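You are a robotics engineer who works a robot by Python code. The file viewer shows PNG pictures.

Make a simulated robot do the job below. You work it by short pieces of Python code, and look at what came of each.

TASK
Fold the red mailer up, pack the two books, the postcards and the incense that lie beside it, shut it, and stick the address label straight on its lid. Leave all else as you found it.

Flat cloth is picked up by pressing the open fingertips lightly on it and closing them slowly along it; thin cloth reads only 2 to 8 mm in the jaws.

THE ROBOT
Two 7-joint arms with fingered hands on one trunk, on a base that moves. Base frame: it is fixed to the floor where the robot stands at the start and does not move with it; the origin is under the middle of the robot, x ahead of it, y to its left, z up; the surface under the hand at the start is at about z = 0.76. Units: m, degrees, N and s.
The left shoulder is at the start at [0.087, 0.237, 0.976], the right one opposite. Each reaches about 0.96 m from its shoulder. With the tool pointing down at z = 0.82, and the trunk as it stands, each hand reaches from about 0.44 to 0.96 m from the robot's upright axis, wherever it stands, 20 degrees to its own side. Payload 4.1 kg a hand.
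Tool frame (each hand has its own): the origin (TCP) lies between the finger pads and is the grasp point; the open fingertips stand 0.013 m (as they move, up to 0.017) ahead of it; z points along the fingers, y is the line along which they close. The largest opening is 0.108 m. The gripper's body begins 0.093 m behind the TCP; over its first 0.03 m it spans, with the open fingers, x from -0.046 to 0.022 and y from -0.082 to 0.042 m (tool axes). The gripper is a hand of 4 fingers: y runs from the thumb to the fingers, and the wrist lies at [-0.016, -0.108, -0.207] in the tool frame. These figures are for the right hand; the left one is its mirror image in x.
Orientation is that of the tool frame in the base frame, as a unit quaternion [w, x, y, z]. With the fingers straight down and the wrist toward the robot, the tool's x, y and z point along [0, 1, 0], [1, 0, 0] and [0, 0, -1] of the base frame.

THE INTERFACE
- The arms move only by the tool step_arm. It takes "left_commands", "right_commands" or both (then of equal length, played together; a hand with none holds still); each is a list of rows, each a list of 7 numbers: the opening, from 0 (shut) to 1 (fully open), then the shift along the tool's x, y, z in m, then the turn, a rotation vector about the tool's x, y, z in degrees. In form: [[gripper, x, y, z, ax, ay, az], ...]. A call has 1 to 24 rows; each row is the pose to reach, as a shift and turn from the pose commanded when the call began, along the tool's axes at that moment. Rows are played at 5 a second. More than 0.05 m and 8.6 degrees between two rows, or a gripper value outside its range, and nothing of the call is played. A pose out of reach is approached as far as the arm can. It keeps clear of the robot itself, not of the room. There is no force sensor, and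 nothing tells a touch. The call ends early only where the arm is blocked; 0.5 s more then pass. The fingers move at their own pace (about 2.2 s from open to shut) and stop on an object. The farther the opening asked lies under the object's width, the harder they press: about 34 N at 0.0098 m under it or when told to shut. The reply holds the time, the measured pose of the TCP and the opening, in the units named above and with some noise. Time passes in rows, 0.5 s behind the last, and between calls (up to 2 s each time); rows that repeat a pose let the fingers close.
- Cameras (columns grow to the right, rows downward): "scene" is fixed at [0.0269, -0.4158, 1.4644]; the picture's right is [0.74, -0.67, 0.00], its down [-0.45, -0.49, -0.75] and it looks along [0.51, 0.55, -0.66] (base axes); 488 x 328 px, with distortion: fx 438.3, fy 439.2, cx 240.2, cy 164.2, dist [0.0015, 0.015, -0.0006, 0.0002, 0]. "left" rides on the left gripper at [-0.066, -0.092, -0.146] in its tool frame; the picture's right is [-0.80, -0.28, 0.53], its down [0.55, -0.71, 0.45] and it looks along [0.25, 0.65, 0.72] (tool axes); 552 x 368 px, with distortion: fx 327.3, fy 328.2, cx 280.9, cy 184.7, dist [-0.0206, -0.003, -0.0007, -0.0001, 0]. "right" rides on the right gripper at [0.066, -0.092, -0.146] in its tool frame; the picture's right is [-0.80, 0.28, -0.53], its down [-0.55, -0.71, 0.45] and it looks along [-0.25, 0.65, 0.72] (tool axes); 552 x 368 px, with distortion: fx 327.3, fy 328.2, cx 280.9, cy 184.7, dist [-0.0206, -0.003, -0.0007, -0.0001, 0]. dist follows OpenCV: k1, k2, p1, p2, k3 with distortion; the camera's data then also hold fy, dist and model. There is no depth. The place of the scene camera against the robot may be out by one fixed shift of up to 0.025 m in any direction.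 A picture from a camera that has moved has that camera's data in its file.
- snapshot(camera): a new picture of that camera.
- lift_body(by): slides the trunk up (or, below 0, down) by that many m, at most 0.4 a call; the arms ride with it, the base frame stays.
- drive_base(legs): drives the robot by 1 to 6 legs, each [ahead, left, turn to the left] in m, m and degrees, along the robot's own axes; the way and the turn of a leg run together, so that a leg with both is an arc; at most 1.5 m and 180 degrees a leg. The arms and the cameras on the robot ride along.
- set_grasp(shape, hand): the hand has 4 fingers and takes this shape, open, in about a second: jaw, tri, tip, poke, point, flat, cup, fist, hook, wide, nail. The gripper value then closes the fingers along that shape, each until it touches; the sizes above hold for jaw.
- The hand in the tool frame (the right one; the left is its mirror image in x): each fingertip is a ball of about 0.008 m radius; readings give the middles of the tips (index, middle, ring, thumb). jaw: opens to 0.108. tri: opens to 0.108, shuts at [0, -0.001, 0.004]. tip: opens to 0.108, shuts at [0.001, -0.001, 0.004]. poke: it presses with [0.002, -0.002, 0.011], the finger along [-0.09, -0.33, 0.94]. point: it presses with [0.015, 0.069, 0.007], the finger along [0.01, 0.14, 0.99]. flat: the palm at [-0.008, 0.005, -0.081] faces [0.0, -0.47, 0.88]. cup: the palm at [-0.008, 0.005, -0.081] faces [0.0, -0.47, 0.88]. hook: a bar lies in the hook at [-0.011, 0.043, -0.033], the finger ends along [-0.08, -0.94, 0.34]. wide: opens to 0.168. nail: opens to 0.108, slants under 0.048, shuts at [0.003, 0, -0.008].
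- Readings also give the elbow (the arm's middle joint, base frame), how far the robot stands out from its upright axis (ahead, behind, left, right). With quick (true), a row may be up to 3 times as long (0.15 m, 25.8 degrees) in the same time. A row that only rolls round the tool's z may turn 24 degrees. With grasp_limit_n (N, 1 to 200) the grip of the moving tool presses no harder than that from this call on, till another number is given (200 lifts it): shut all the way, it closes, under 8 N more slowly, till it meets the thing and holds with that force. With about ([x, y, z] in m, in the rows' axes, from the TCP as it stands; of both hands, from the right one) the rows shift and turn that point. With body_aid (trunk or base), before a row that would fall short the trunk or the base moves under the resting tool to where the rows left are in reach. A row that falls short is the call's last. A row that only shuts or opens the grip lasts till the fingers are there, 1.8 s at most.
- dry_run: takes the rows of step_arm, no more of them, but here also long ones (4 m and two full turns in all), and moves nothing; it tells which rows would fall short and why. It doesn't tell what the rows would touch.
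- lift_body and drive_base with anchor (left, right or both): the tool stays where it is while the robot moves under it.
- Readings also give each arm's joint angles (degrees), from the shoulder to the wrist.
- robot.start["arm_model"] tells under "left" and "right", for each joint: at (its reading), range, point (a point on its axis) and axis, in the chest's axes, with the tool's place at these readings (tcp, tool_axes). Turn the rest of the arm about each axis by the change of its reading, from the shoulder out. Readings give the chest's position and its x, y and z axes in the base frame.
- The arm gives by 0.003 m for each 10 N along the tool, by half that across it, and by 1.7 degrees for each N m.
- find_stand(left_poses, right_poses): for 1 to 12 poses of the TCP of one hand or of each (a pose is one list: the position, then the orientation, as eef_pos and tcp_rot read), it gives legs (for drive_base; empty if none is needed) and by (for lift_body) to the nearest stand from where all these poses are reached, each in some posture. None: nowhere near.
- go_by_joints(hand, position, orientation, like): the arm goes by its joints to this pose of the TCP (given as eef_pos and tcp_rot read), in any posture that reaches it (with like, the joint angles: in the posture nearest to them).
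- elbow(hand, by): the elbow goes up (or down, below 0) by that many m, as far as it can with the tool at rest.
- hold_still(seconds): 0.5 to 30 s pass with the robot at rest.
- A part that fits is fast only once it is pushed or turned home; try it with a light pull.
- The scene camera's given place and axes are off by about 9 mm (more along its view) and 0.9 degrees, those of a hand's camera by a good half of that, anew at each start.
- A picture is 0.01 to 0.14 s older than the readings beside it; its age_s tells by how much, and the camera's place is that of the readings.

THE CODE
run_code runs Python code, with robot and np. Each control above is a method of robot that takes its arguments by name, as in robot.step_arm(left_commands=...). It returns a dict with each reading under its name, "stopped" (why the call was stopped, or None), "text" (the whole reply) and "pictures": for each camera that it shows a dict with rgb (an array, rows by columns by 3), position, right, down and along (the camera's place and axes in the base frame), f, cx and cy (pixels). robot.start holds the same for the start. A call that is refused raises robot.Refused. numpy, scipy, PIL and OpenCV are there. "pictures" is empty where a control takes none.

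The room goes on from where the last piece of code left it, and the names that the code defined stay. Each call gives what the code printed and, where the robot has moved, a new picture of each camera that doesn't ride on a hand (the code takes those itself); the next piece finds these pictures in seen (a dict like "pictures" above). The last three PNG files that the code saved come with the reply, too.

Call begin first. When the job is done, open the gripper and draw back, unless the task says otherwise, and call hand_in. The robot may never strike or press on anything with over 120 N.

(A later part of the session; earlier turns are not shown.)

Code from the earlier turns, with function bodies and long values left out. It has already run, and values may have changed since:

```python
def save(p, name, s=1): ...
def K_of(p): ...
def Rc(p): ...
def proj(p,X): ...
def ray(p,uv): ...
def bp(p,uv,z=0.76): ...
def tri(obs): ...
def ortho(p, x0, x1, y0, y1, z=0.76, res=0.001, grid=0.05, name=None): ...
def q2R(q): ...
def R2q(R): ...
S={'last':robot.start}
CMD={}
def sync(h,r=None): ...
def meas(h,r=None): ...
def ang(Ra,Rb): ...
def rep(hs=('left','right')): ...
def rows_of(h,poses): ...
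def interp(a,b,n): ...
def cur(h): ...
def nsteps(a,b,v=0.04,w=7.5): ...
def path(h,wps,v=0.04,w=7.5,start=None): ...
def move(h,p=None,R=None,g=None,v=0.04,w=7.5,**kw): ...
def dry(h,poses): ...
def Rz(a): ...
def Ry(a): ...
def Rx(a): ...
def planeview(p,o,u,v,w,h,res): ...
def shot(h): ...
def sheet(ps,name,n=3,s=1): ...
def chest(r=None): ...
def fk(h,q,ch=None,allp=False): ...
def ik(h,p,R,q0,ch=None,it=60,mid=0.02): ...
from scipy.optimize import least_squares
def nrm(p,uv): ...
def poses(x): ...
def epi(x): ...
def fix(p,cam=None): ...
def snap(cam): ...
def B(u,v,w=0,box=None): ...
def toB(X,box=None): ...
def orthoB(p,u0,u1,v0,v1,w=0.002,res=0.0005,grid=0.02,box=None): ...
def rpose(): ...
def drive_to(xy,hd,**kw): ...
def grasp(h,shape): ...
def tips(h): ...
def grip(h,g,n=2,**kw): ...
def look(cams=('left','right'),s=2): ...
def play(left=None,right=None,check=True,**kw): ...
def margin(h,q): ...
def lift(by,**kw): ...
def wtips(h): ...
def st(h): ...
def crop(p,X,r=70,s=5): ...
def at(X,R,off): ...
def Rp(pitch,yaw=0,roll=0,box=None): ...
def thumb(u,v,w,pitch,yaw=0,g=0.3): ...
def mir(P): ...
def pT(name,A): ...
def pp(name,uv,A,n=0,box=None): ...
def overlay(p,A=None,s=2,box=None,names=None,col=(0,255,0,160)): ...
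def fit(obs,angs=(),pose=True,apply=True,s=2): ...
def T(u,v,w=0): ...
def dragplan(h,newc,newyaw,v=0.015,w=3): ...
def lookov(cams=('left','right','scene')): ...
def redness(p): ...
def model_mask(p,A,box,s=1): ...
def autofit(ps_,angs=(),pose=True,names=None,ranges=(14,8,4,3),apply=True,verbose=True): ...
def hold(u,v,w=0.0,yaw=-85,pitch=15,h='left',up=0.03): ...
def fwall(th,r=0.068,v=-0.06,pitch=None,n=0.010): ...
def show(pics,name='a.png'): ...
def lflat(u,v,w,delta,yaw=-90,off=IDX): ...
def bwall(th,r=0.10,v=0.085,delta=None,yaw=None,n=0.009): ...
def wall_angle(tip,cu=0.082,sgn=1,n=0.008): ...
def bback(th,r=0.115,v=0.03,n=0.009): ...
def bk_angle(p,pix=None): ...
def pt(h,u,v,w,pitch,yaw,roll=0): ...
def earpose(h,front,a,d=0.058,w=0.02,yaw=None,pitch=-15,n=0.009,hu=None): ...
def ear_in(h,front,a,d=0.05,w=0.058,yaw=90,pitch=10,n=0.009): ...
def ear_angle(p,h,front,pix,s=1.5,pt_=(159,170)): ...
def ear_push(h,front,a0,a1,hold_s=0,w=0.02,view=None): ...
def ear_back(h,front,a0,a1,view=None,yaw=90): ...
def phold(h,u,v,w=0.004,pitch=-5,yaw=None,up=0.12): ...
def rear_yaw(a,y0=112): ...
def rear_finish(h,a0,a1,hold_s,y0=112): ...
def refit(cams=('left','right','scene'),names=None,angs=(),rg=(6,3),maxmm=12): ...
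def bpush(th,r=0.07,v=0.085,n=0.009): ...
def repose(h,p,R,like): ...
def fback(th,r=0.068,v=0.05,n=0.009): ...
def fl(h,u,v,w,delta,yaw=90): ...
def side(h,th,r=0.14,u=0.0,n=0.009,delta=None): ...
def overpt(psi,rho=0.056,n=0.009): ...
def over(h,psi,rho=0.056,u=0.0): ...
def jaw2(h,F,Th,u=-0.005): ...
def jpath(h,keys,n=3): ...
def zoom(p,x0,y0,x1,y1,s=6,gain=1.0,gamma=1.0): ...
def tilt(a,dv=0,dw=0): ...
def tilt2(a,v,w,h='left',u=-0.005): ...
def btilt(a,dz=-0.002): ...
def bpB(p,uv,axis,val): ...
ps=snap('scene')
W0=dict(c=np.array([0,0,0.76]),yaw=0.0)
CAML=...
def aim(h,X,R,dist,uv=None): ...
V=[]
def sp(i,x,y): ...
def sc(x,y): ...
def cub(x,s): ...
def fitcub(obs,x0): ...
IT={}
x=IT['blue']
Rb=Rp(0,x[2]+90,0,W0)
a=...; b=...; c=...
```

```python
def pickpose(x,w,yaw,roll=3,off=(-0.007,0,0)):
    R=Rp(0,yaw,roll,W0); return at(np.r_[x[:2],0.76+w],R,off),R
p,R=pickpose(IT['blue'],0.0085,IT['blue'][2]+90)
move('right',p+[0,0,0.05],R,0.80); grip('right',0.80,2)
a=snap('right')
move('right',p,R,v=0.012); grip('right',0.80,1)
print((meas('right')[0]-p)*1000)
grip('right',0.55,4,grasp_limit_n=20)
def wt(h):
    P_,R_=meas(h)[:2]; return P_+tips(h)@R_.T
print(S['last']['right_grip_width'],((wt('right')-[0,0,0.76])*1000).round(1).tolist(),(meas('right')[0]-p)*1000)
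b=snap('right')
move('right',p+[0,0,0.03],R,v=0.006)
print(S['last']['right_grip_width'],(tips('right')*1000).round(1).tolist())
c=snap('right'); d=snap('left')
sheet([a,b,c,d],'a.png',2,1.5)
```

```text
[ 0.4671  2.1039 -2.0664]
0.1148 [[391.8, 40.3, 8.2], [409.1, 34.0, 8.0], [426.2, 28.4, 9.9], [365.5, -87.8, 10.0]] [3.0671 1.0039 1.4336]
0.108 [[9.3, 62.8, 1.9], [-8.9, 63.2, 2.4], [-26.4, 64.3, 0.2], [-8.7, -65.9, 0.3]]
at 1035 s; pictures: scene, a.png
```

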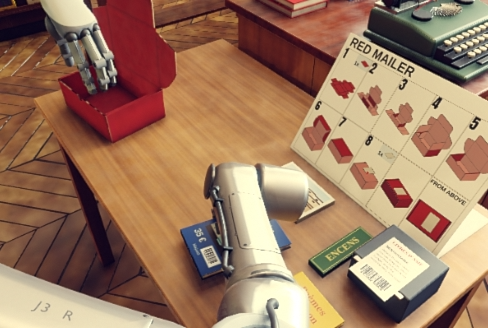

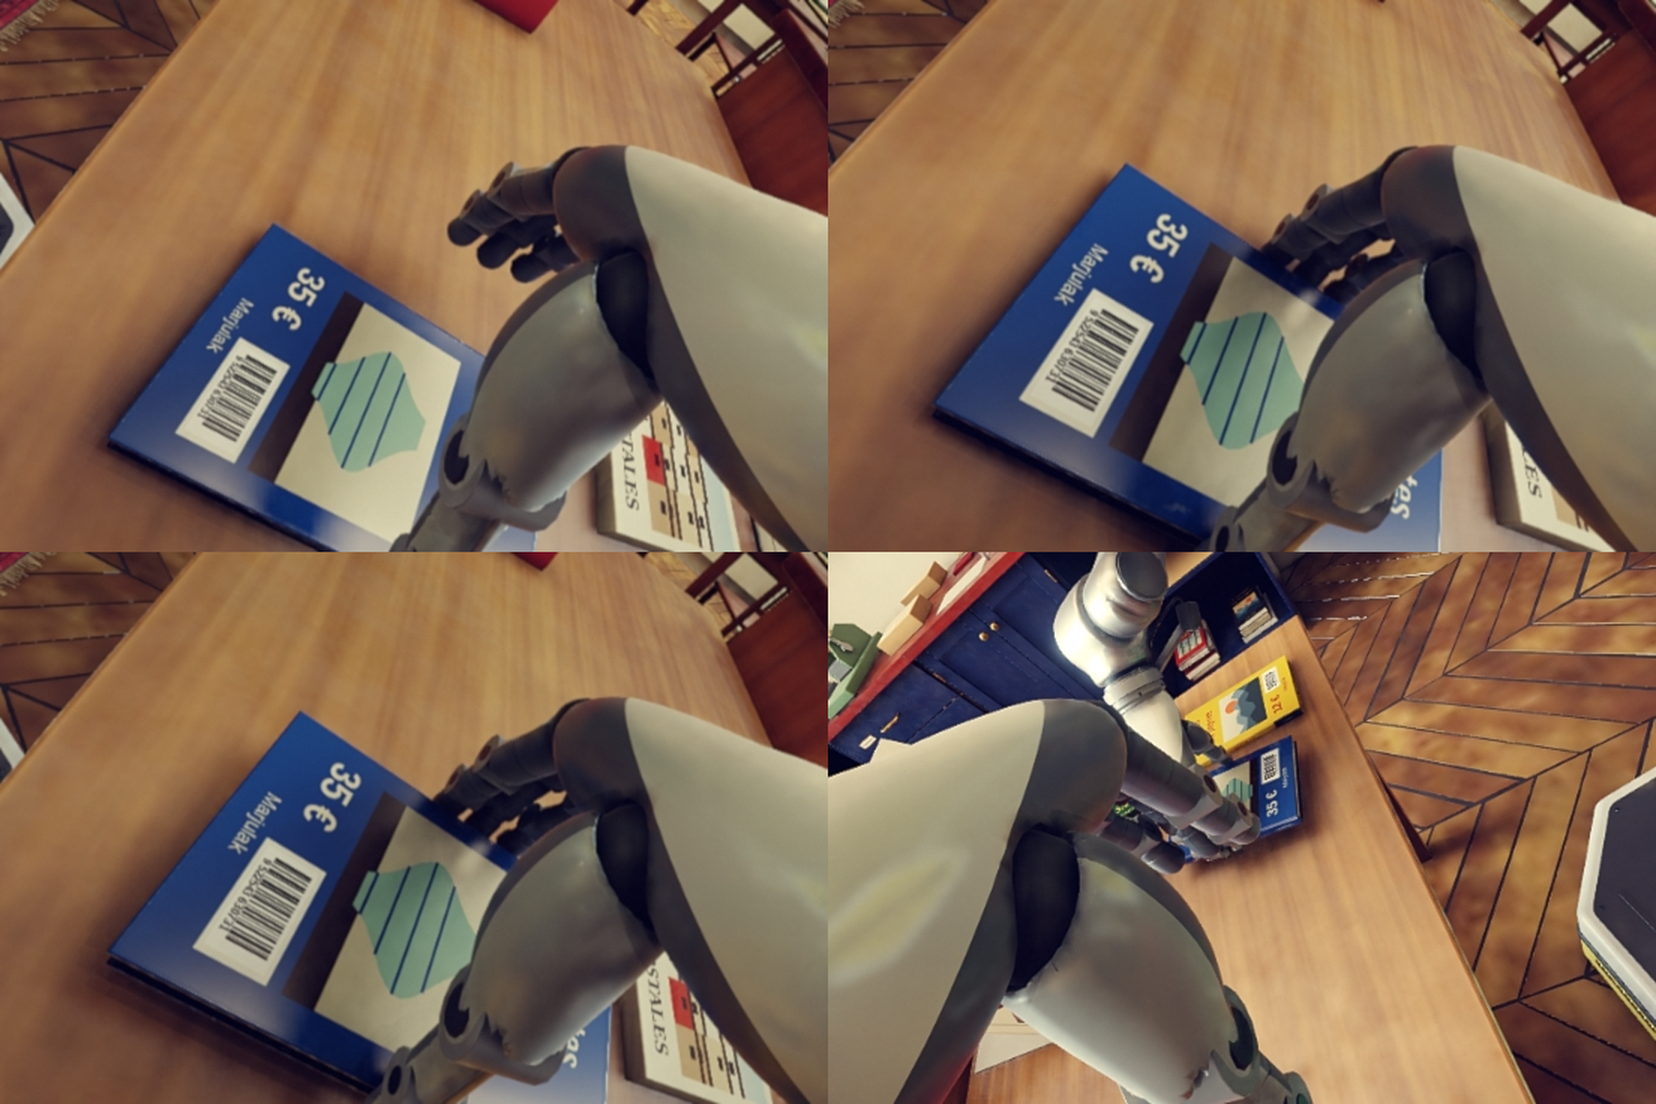

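```python
zoom(c,50,230,310,368,4,1.3,0.6).save('a.png')
zoom(d,210,60,350,220,6,1.2,0.7).save('b.png')
e=snap('scene'); zoom(e,160,190,320,300,7,1.2,0.7).save('c.png')
```

```text
at 1035 s; pictures: a.png, b.png, c.png
```

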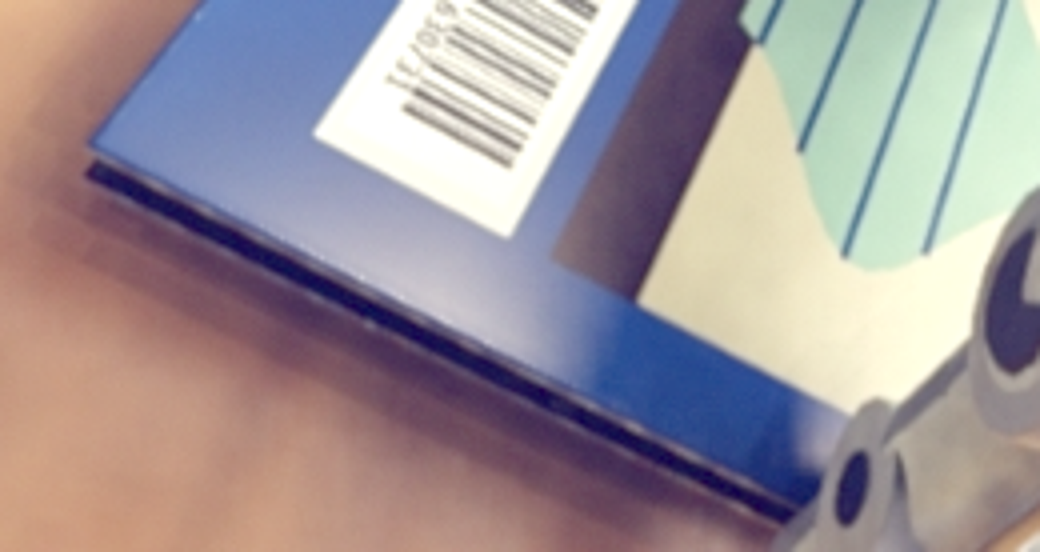

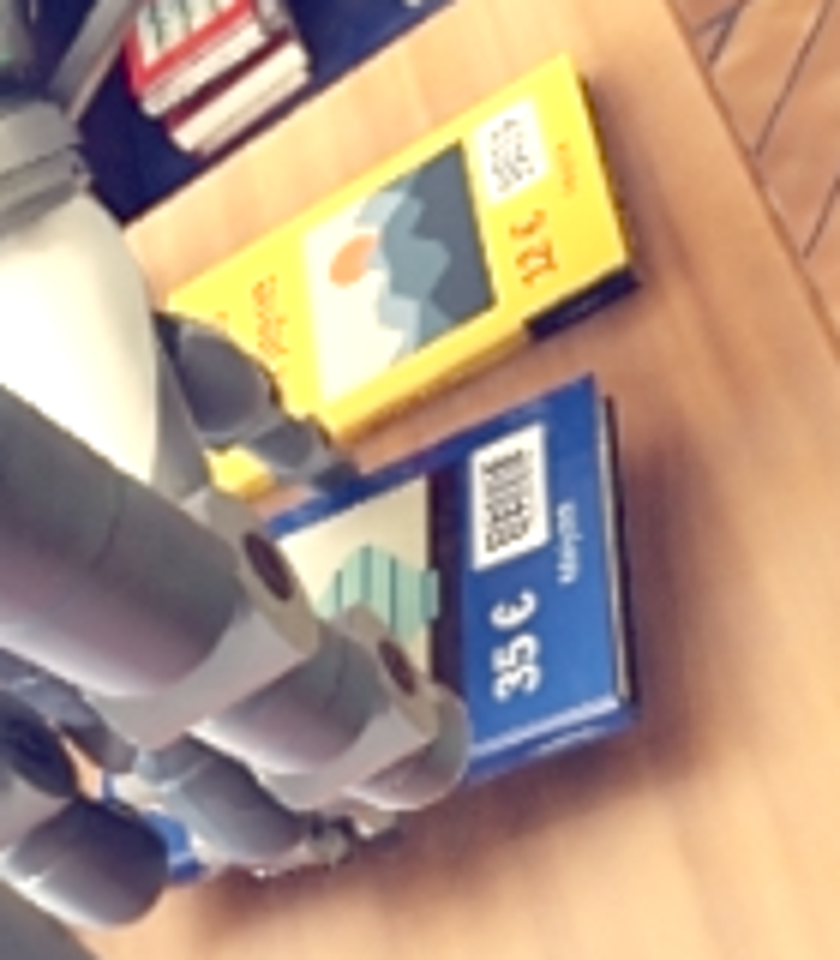

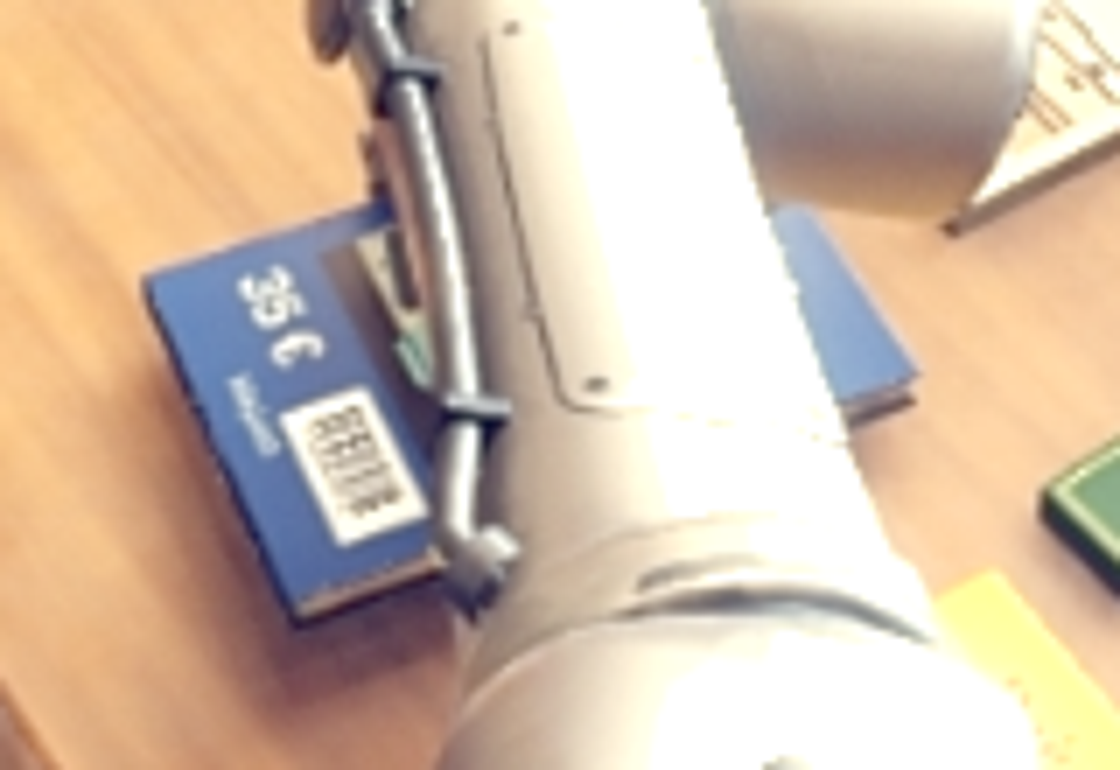

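```python
for n,o in [('low',[(c,(71.0,273.6)),(e,(202.0,279.2))]),('cover',[(c,(72.2,266.6)),(e,(201.4,275.7)),(d,(210+593/6-.5,60+373/6-.5))]),('spine top',[(c,(300/1.5-.2,(711-552)/1.5-.2)),(e,(160+143/7-.5,190+277/7-.5)),(d,(210+622/6-.5,60+703/6-.5))])]:
    X,r=tri(o); print(n,((X-[0,0,0.76])*1000).round(1),np.round(r,1))
print(((wt('right')-[0,0,0.76])*1000).round(1))
S['last']=robot.hold_still(seconds=4); print(S['last']['right_grip_width'],(tips('right')*1000).round(1).tolist())
c2=snap('right'); zoom(c2,50,230,310,368,4,1.3,0.6).save('a.png')
```

```text
low [279.6 -53.1  31.1] [0.3 0.1]
cover [279.9 -52.8  41.2] [0.9 0.4 0.2]
spine top [316.6  57.7  40.6] [0.5 0.2 0.2]
[[391.4  39.5  36.2]
 [408.7  34.   34.7]
 [425.7  29.2  35.9]
 [366.3 -88.   36.7]]
0.1078 [[9.1, 61.6, 3.1], [-9.0, 62.7, 2.2], [-27.4, 62.3, -0.6], [-7.8, -67.1, 0.2]]
at 1039 s; pictures: scene, a.png
```

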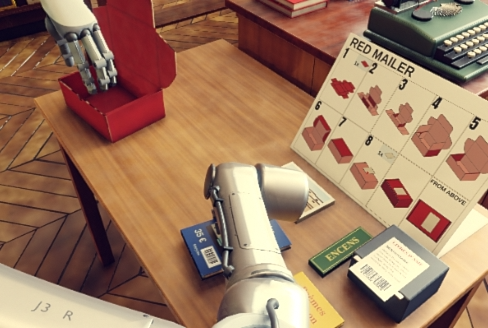

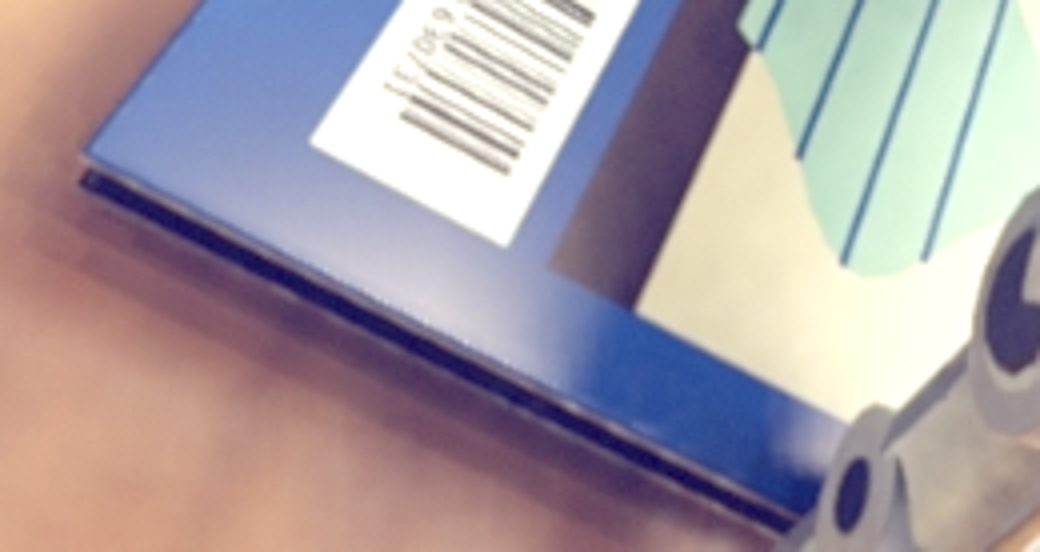

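```python
c_=cur('right')
move('right',np.r_[c_[0][:2],0.90],v=0.02)
move('right',np.array([0.38,-0.02,0.92]),Rp(0,0,3,W0),v=0.03,w=6)
print(S['last']['right_grip_width'],(tips('right')*1000).round(1).tolist(),S['last']['right_joint angles'])
drive_to((-0.19,0.70),0)
print(S['last']['right_grip_width'],(tips('right')*1000).round(1).tolist(),meas('left')[0],meas('right')[0])
pics=lookov(('left','right','scene'))
```

```text
0.1068 [[9.7, 59.6, 3.3], [-8.8, 61.0, 4.3], [-27.6, 60.8, -0.1], [-8.3, -68.3, -0.5]] [42.5, 66.7, -56.2, 135.3, 34.0, -77.7, 79.2]
base [-0.1945  0.6995  0.1   ] None
0.1008 [[9.7, 59.6, 3.3], [-9.0, 60.9, 2.8], [-26.6, 60.8, 0.6], [-8.3, -68.3, -0.5]] [0.2974 0.7816 1.0408] [0.3785 0.4589 0.919 ]
Traceback (most recent call last):
  File "code127", line 7, in <module>
    pics=lookov(('left','right','scene'))
  File "code33", line 13, in lookov
    p=snap(c); out[c]=p; overlay(p,s=3 if c=='scene' else 2).save(c+'.png')
                         ~~~~~~~^^^^^^^^^^^^^^^^^^^^^^^^^^^^
  File "code29", line 34, in overlay
    uv=(proj(p,pp(name,P_,A,box=box))+0.5)*s-0.5
               ~~^^^^^^^^^^^^^^^^^^^
  File "code29", line 26, in pp
    R_,t=pT(name,A); uv=np.atleast_2d(np.array(uv,float)); X=np.c_[uv,np.full(len(uv),n)]/1000@R_.T+t
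                                                             ~~~~~~~~~~~~~~~~~~~~~~~~~~~~~~~~~~~~~~^~
TypeError: unsupported operand type(s) for +: 'float' and 'dict'
at 1047 s; pictures: scene
```

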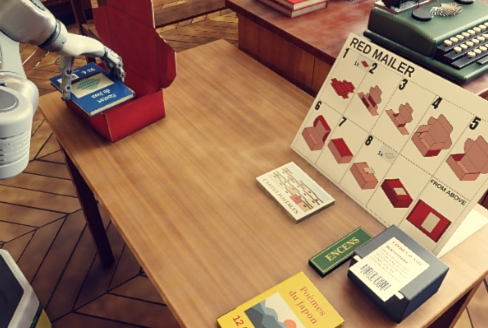

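```python
import types
fs={k:v for k,v in globals().items() if isinstance(v,types.FunctionType) and v.__globals__ is globals()}
used={}
def names(co):
    s=set(co.co_names)
    for k in co.co_consts:
        if isinstance(k,types.CodeType): s|=names(k)
    return s
for k,f in fs.items():
    for n in names(f.__code__):
        if n in globals() and not isinstance(globals()[n],(types.FunctionType,types.ModuleType,type)): used.setdefault(n,[]).append(k)
print({n:(type(globals()[n]).__name__,u[:4]) for n,u in used.items()})
```

```text
{'c_': ('tuple', ['ray', 'ortho', 'pp', 'autofit']), 'robot': ('Robot', ['snap', 'play', 'dry', 'shot']), 'S': ('dict', ['sync', 'meas', 'rep', 'play']), 'CMD': ('dict', ['sync', 'rep', 'rows_of', 'cur']), 'AM': ('dict', ['fk', 'ik', 'margin']), 'ci': ('dict', ['poses']), 'views': ('list', ['poses']), 'Di': ('ndarray', ['epi']), 'I': ('ndarray', ['epi']), 'J': ('ndarray', ['epi']), 'Dj': ('ndarray', ['epi']), 'ps': ('dict', ['sc']), 'CAL': ('dict', ['fix']), 'BOX': ('dict', ['B', 'toB', 'orthoB', 'Rp']), 'RD': ('ndarray', ['Rp']), 'TH': ('ndarray', ['thumb']), 'W0': ('dict', ['pT', 'pickpose']), 'PAN': ('dict', ['pT', 'overlay', 'model_mask', 'autofit']), 'ANG': ('dict', ['overlay', 'fit', 'autofit']), 'SLOTS': ('list', ['overlay']), 'x': ('ndarray', ['fit', 'autofit', 'fitcub']), 'TAB': ('dict', ['T', 'autofit']), 'SN': ('dict', ['autofit']), 'FL': ('ndarray', ['hold', 'bback', 'fl']), 'flat2': ('list', ['refit']), 'PTL': ('ndarray', ['pt']), 'th': ('ndarray', ['tilt']), 'L0': ('tuple', ['btilt']), 'CAML': ('dict', ['aim']), 'CAMR': ('dict', ['aim']), 'V': ('list', ['sp'])}
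at 1047 s; pictures: none, as the robot has not moved
```

```python
WORLD=dict(c=np.array([0,0,0.76]),yaw=0.0); W0=0.0015
def pickpose(x,w,yaw,roll=3,off=(-0.007,0,0),pitch=0):
    R=Rp(pitch,yaw,roll,WORLD); return at(np.r_[x[:2],0.76+w],R,off),R
p,R=aim('left',B(0,0,0.04),Rp(5,-80),0.40); print((toB(p)*1000).round(), (toB(p+R@CAML['pos'])*1000).round())
move('left',p,R,0.2)
pics=lookov(('left','right','scene'))
print(S['last']['right_grip_width'],(tips('right')*1000).round(1).tolist())
```

```text
[ 54. 119. 246.] [-21. 179. 397.]
0.1008 [[9.7, 59.6, 3.3], [-9.0, 60.9, 2.8], [-26.6, 60.8, 0.6], [-8.3, -68.3, -0.5]]
at 1050 s; pictures: scene, left.png, right.png, scene.png
```

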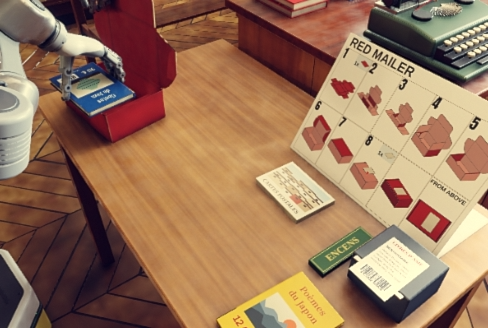

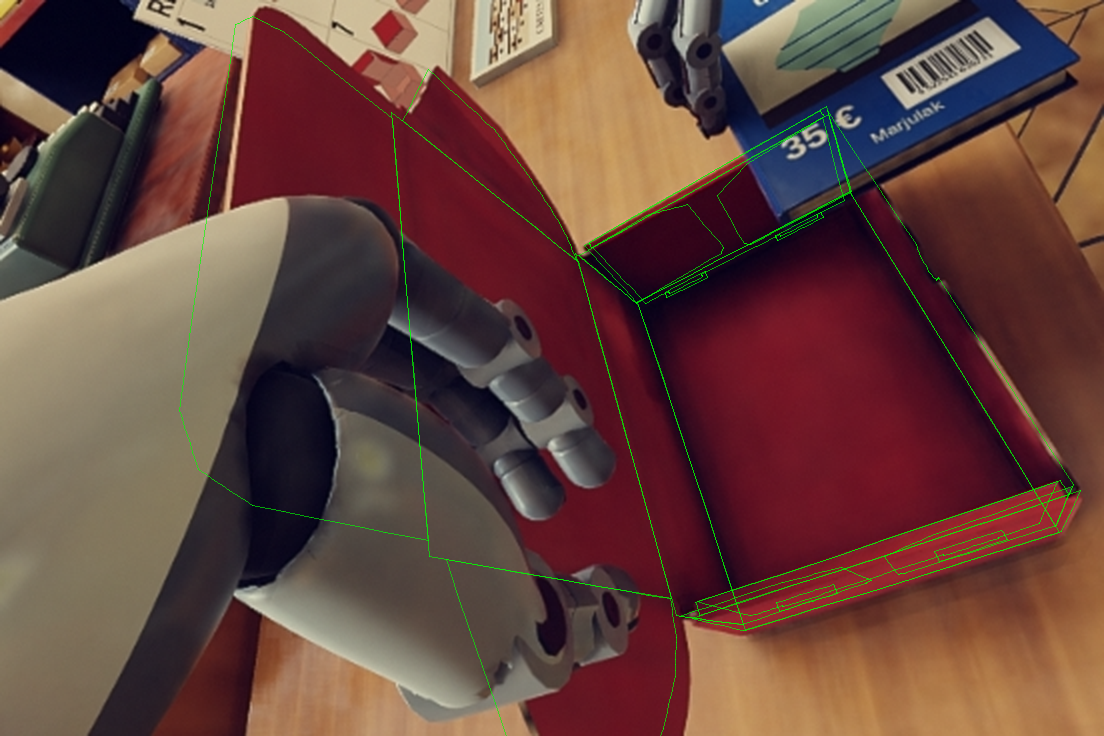

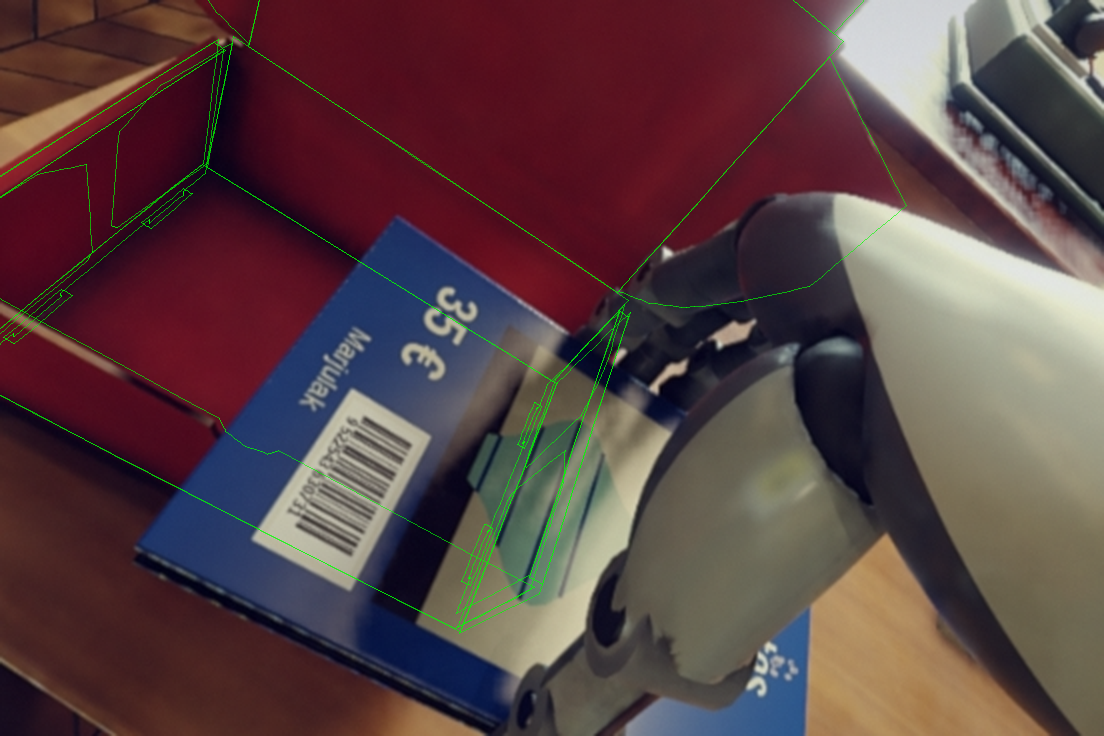

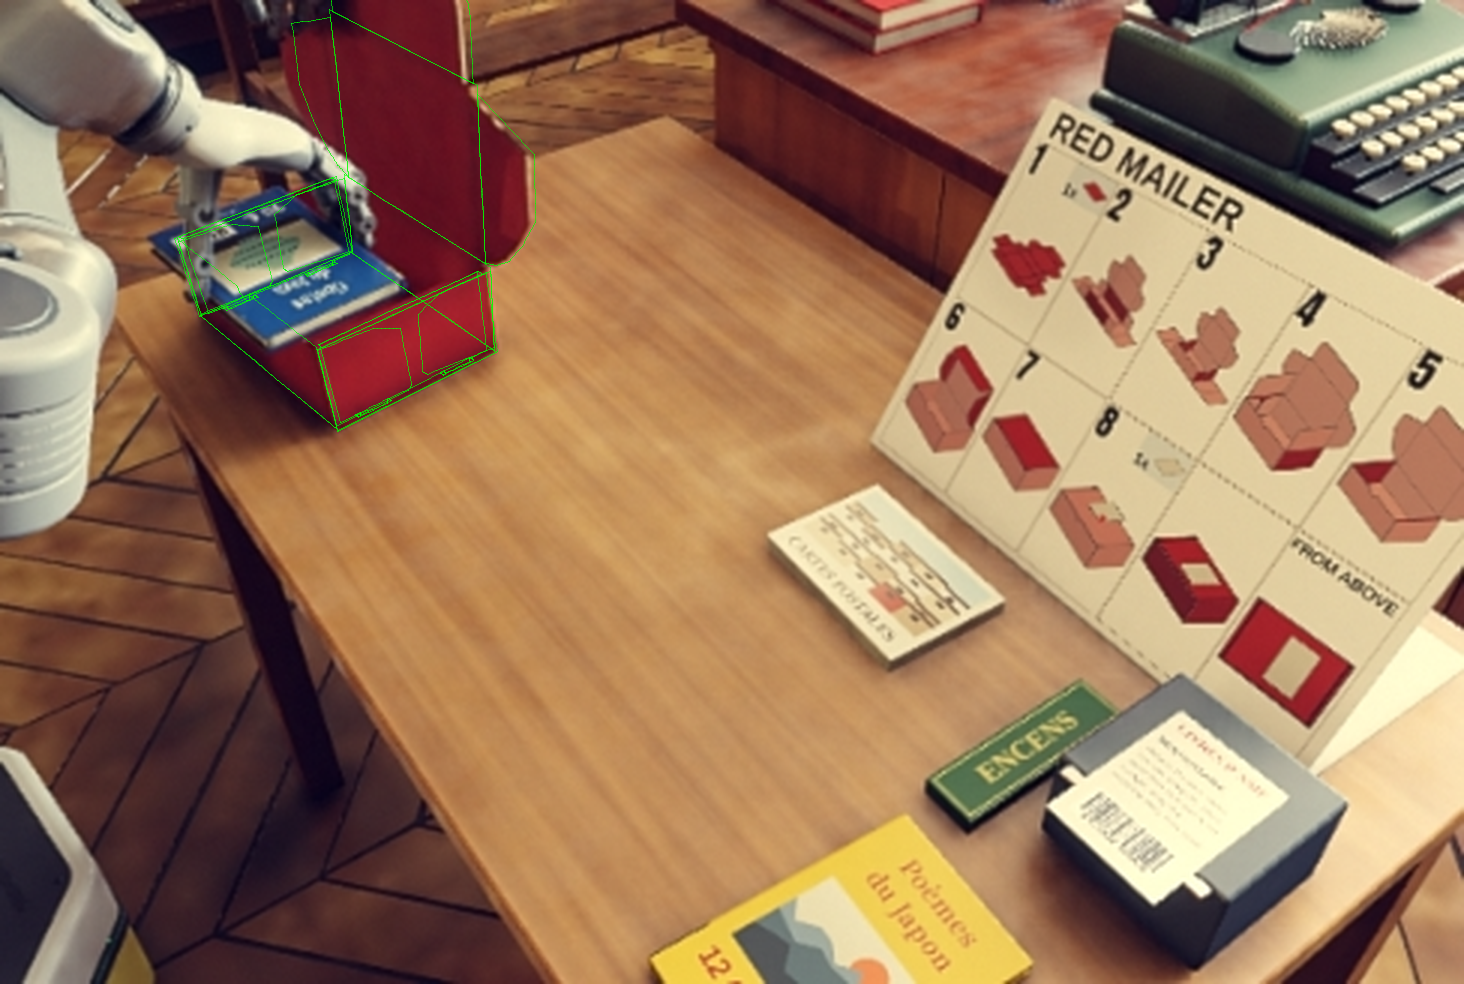

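```python
pl,pr,psn=pics['left'],pics['right'],pics['scene']
def px(p,x,y,s=None):
    s=s or (3 if p['cam']=='scene' else 2); return (p,((x+.5)/s-.5,(y+.5)/s-.5))
Pm,Rm=meas('right')[:2]
for o in [[px(pl,783,218),px(pr,398,215)],[px(pl,1081,58),px(pr,135,548),px(psn,150,238)]]:
    X,r=tri(o); print((toB(X)*1000).round(1),(Rm.T@(X-Pm)*1000).round(1),np.round(r,1))
for q in [(272,343),(408,275)]:
    X=bp(psn,px(psn,*q)[1],Pm[2]+0.004).ravel(); print((toB(X)*1000).round(1),(Rm.T@(X-Pm)*1000).round(1))
cl=cur('left'); move('left',cl[0]+B(-0.05,0.03,0)-B(0,0,0))
R=Rp(0,0,3); off=np.array([-0.007,-0.004,0])
move('right',at(B(-0.004,0,0.14),R,off),R,v=0.025)
S['last']=robot.hold_still(seconds=0.5)
print((wtips('right')*1000).round(1).tolist())
pics=lookov(('left','right','scene'))
```

```text
[-29.9  -5.5 161.2] [86.2 53.8  4.8] [1.1 1.5]
[-146.4   -5.8  162.1] [ 83.9 -62.7   3.4] [0.5 4.9 0.8]
[-150.6 -204.2  164.7] [-114.   -63.4  -11. ]
[ -32.2 -195.6  164.7] [-103.4   54.8  -10. ]
[[58.9, 17.3, 137.1], [60.2, -1.4, 136.7], [60.2, -19.1, 138.0], [-69.0, -1.0, 140.2]]
at 1053 s; pictures: scene, left.png, right.png, scene.png
```

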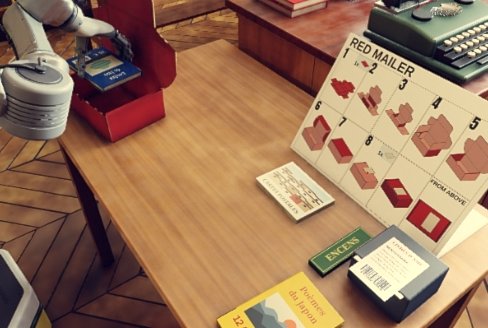

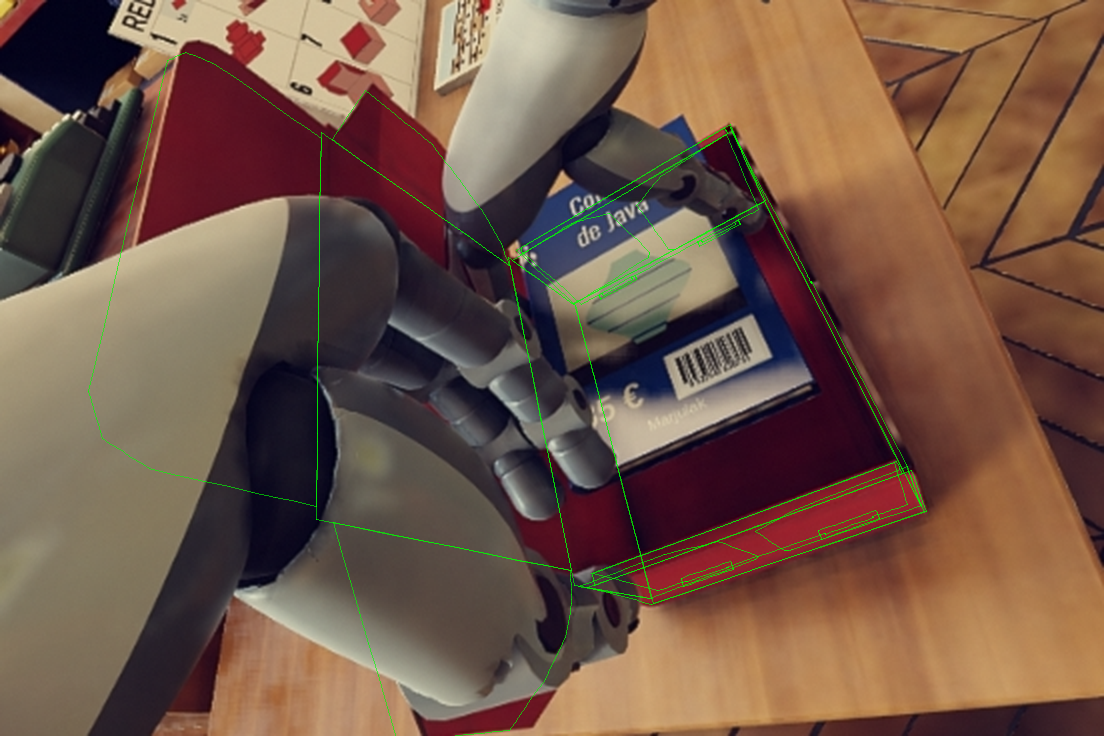

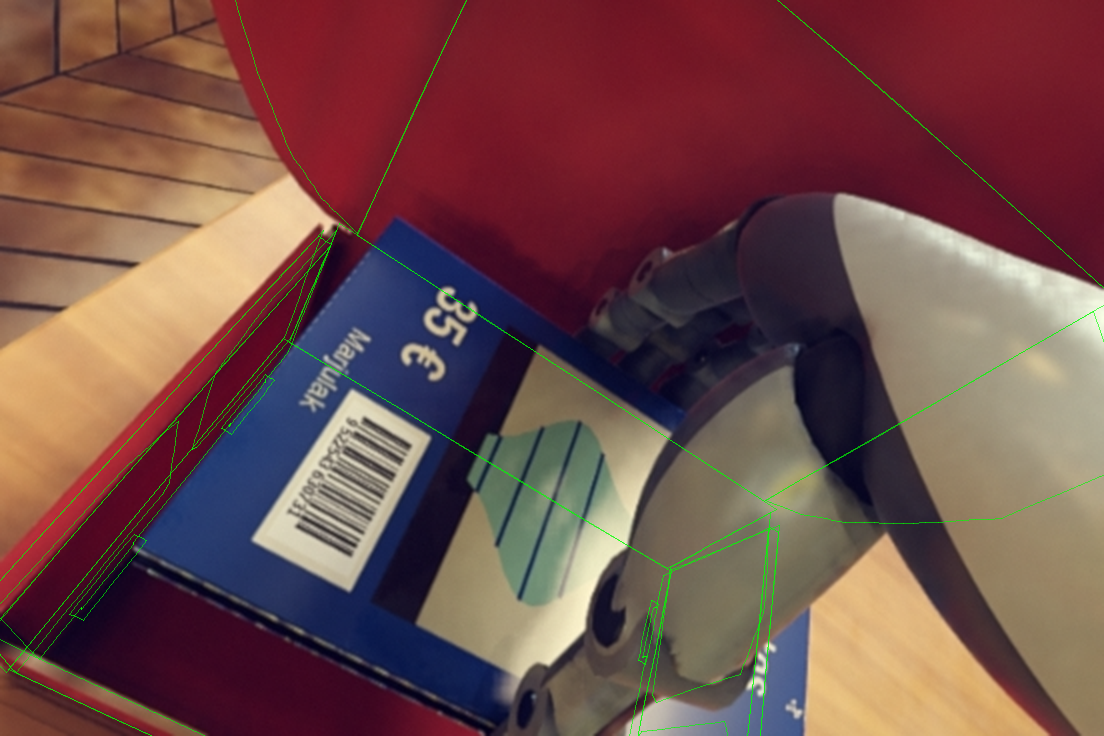

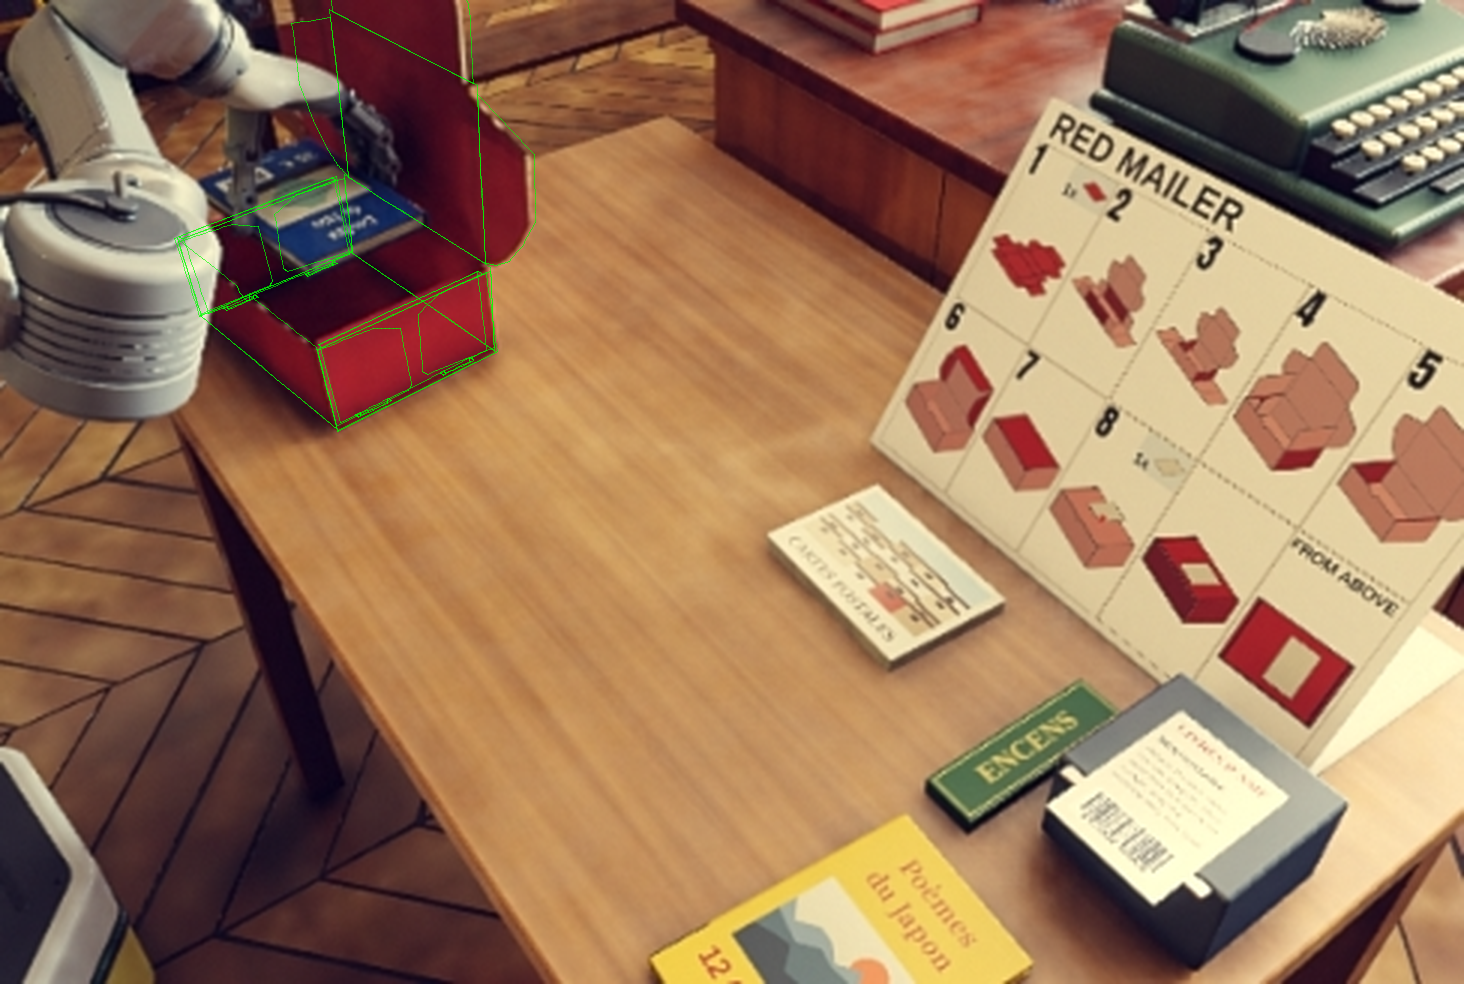

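```python
R=Rp(0,0,2); off=np.array([-0.005,-0.004,0])
for w in [0.10,0.06,0.03,0.014]:
    move('right',at(B(-0.001,0,w),R,off),R,v=0.012)
    print(w,((meas('right')[0]-CMD['right']['p'])*1000).round(1),(wtips('right')*1000).round(1).tolist())
pics=lookov(('left','right'))
```

```text
0.1 [-0.8 -1.1  1.1] [[61.8, 13.7, 98.2], [63.1, -5.0, 98.0], [64.1, -23.1, 99.0], [-66.1, -4.4, 101.7]]
0.06 [-1.7 -1.8 -0.1] [[60.9, 13.0, 57.0], [62.1, -5.7, 56.8], [63.1, -23.7, 57.8], [-67.0, -5.1, 60.5]]
0.03 [ 0.2 -1.7  0. ] [[62.8, 13.1, 27.1], [64.0, -5.6, 26.9], [65.0, -23.7, 27.9], [-65.1, -5.0, 30.6]]
0.014 [-0.2 -0.8  2.3] [[62.4, 14.0, 13.4], [63.7, -4.7, 13.2], [64.7, -22.8, 14.2], [-65.5, -4.1, 16.9]]
at 1058 s; pictures: scene, left.png, right.png
```

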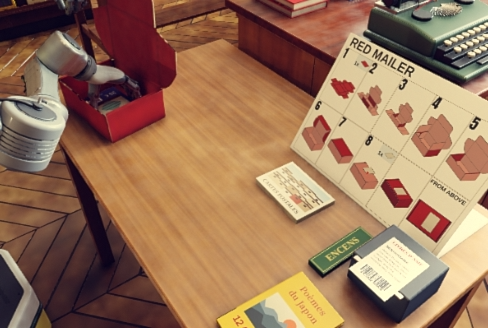

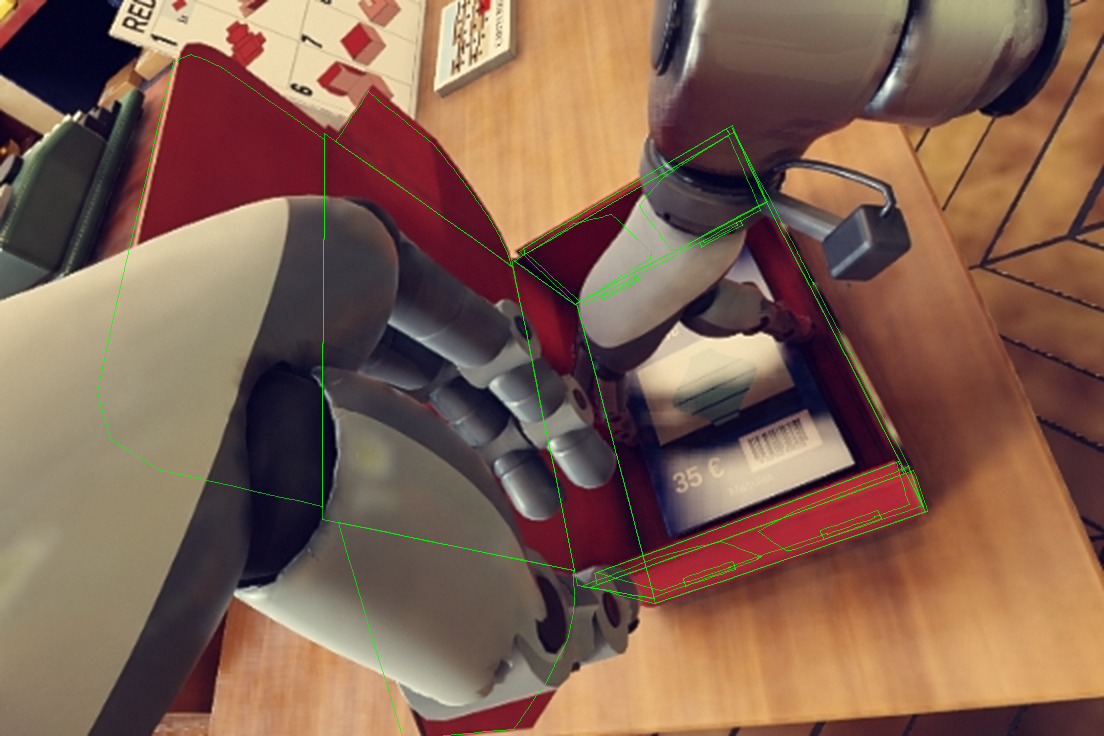

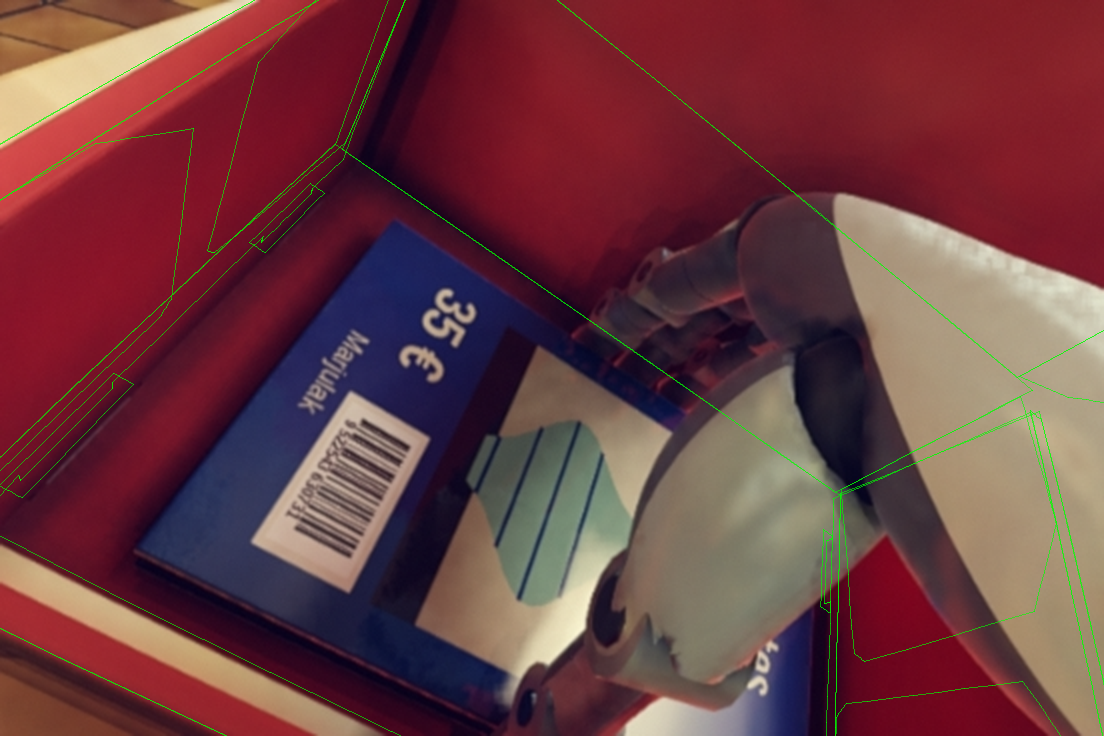

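```python
move('right',at(B(-0.001,0,0.0105),R,off),R,v=0.004); grip('right',CMD['right']['g'],1)
p=at(B(-0.0045,0,0.0105),R,off)
grip('right',0.70,2)
play(right=[(p,R,0.725)]*3)
print((wtips('right')*1000).round(1).tolist())
move('right',p+[0,0,0.02],v=0.005)
a=snap('right')
move('right',p+[0,0,0.14],v=0.02)
pics=lookov(('left','right')); save(a,'a.png',2)
```

```text
[[64.9, 14.6, 10.7], [66.7, -4.8, 12.0], [63.6, -22.1, 11.0], [-70.1, -3.1, 13.6]]
at 1066 s; pictures: scene, left.png, right.png, a.png
```

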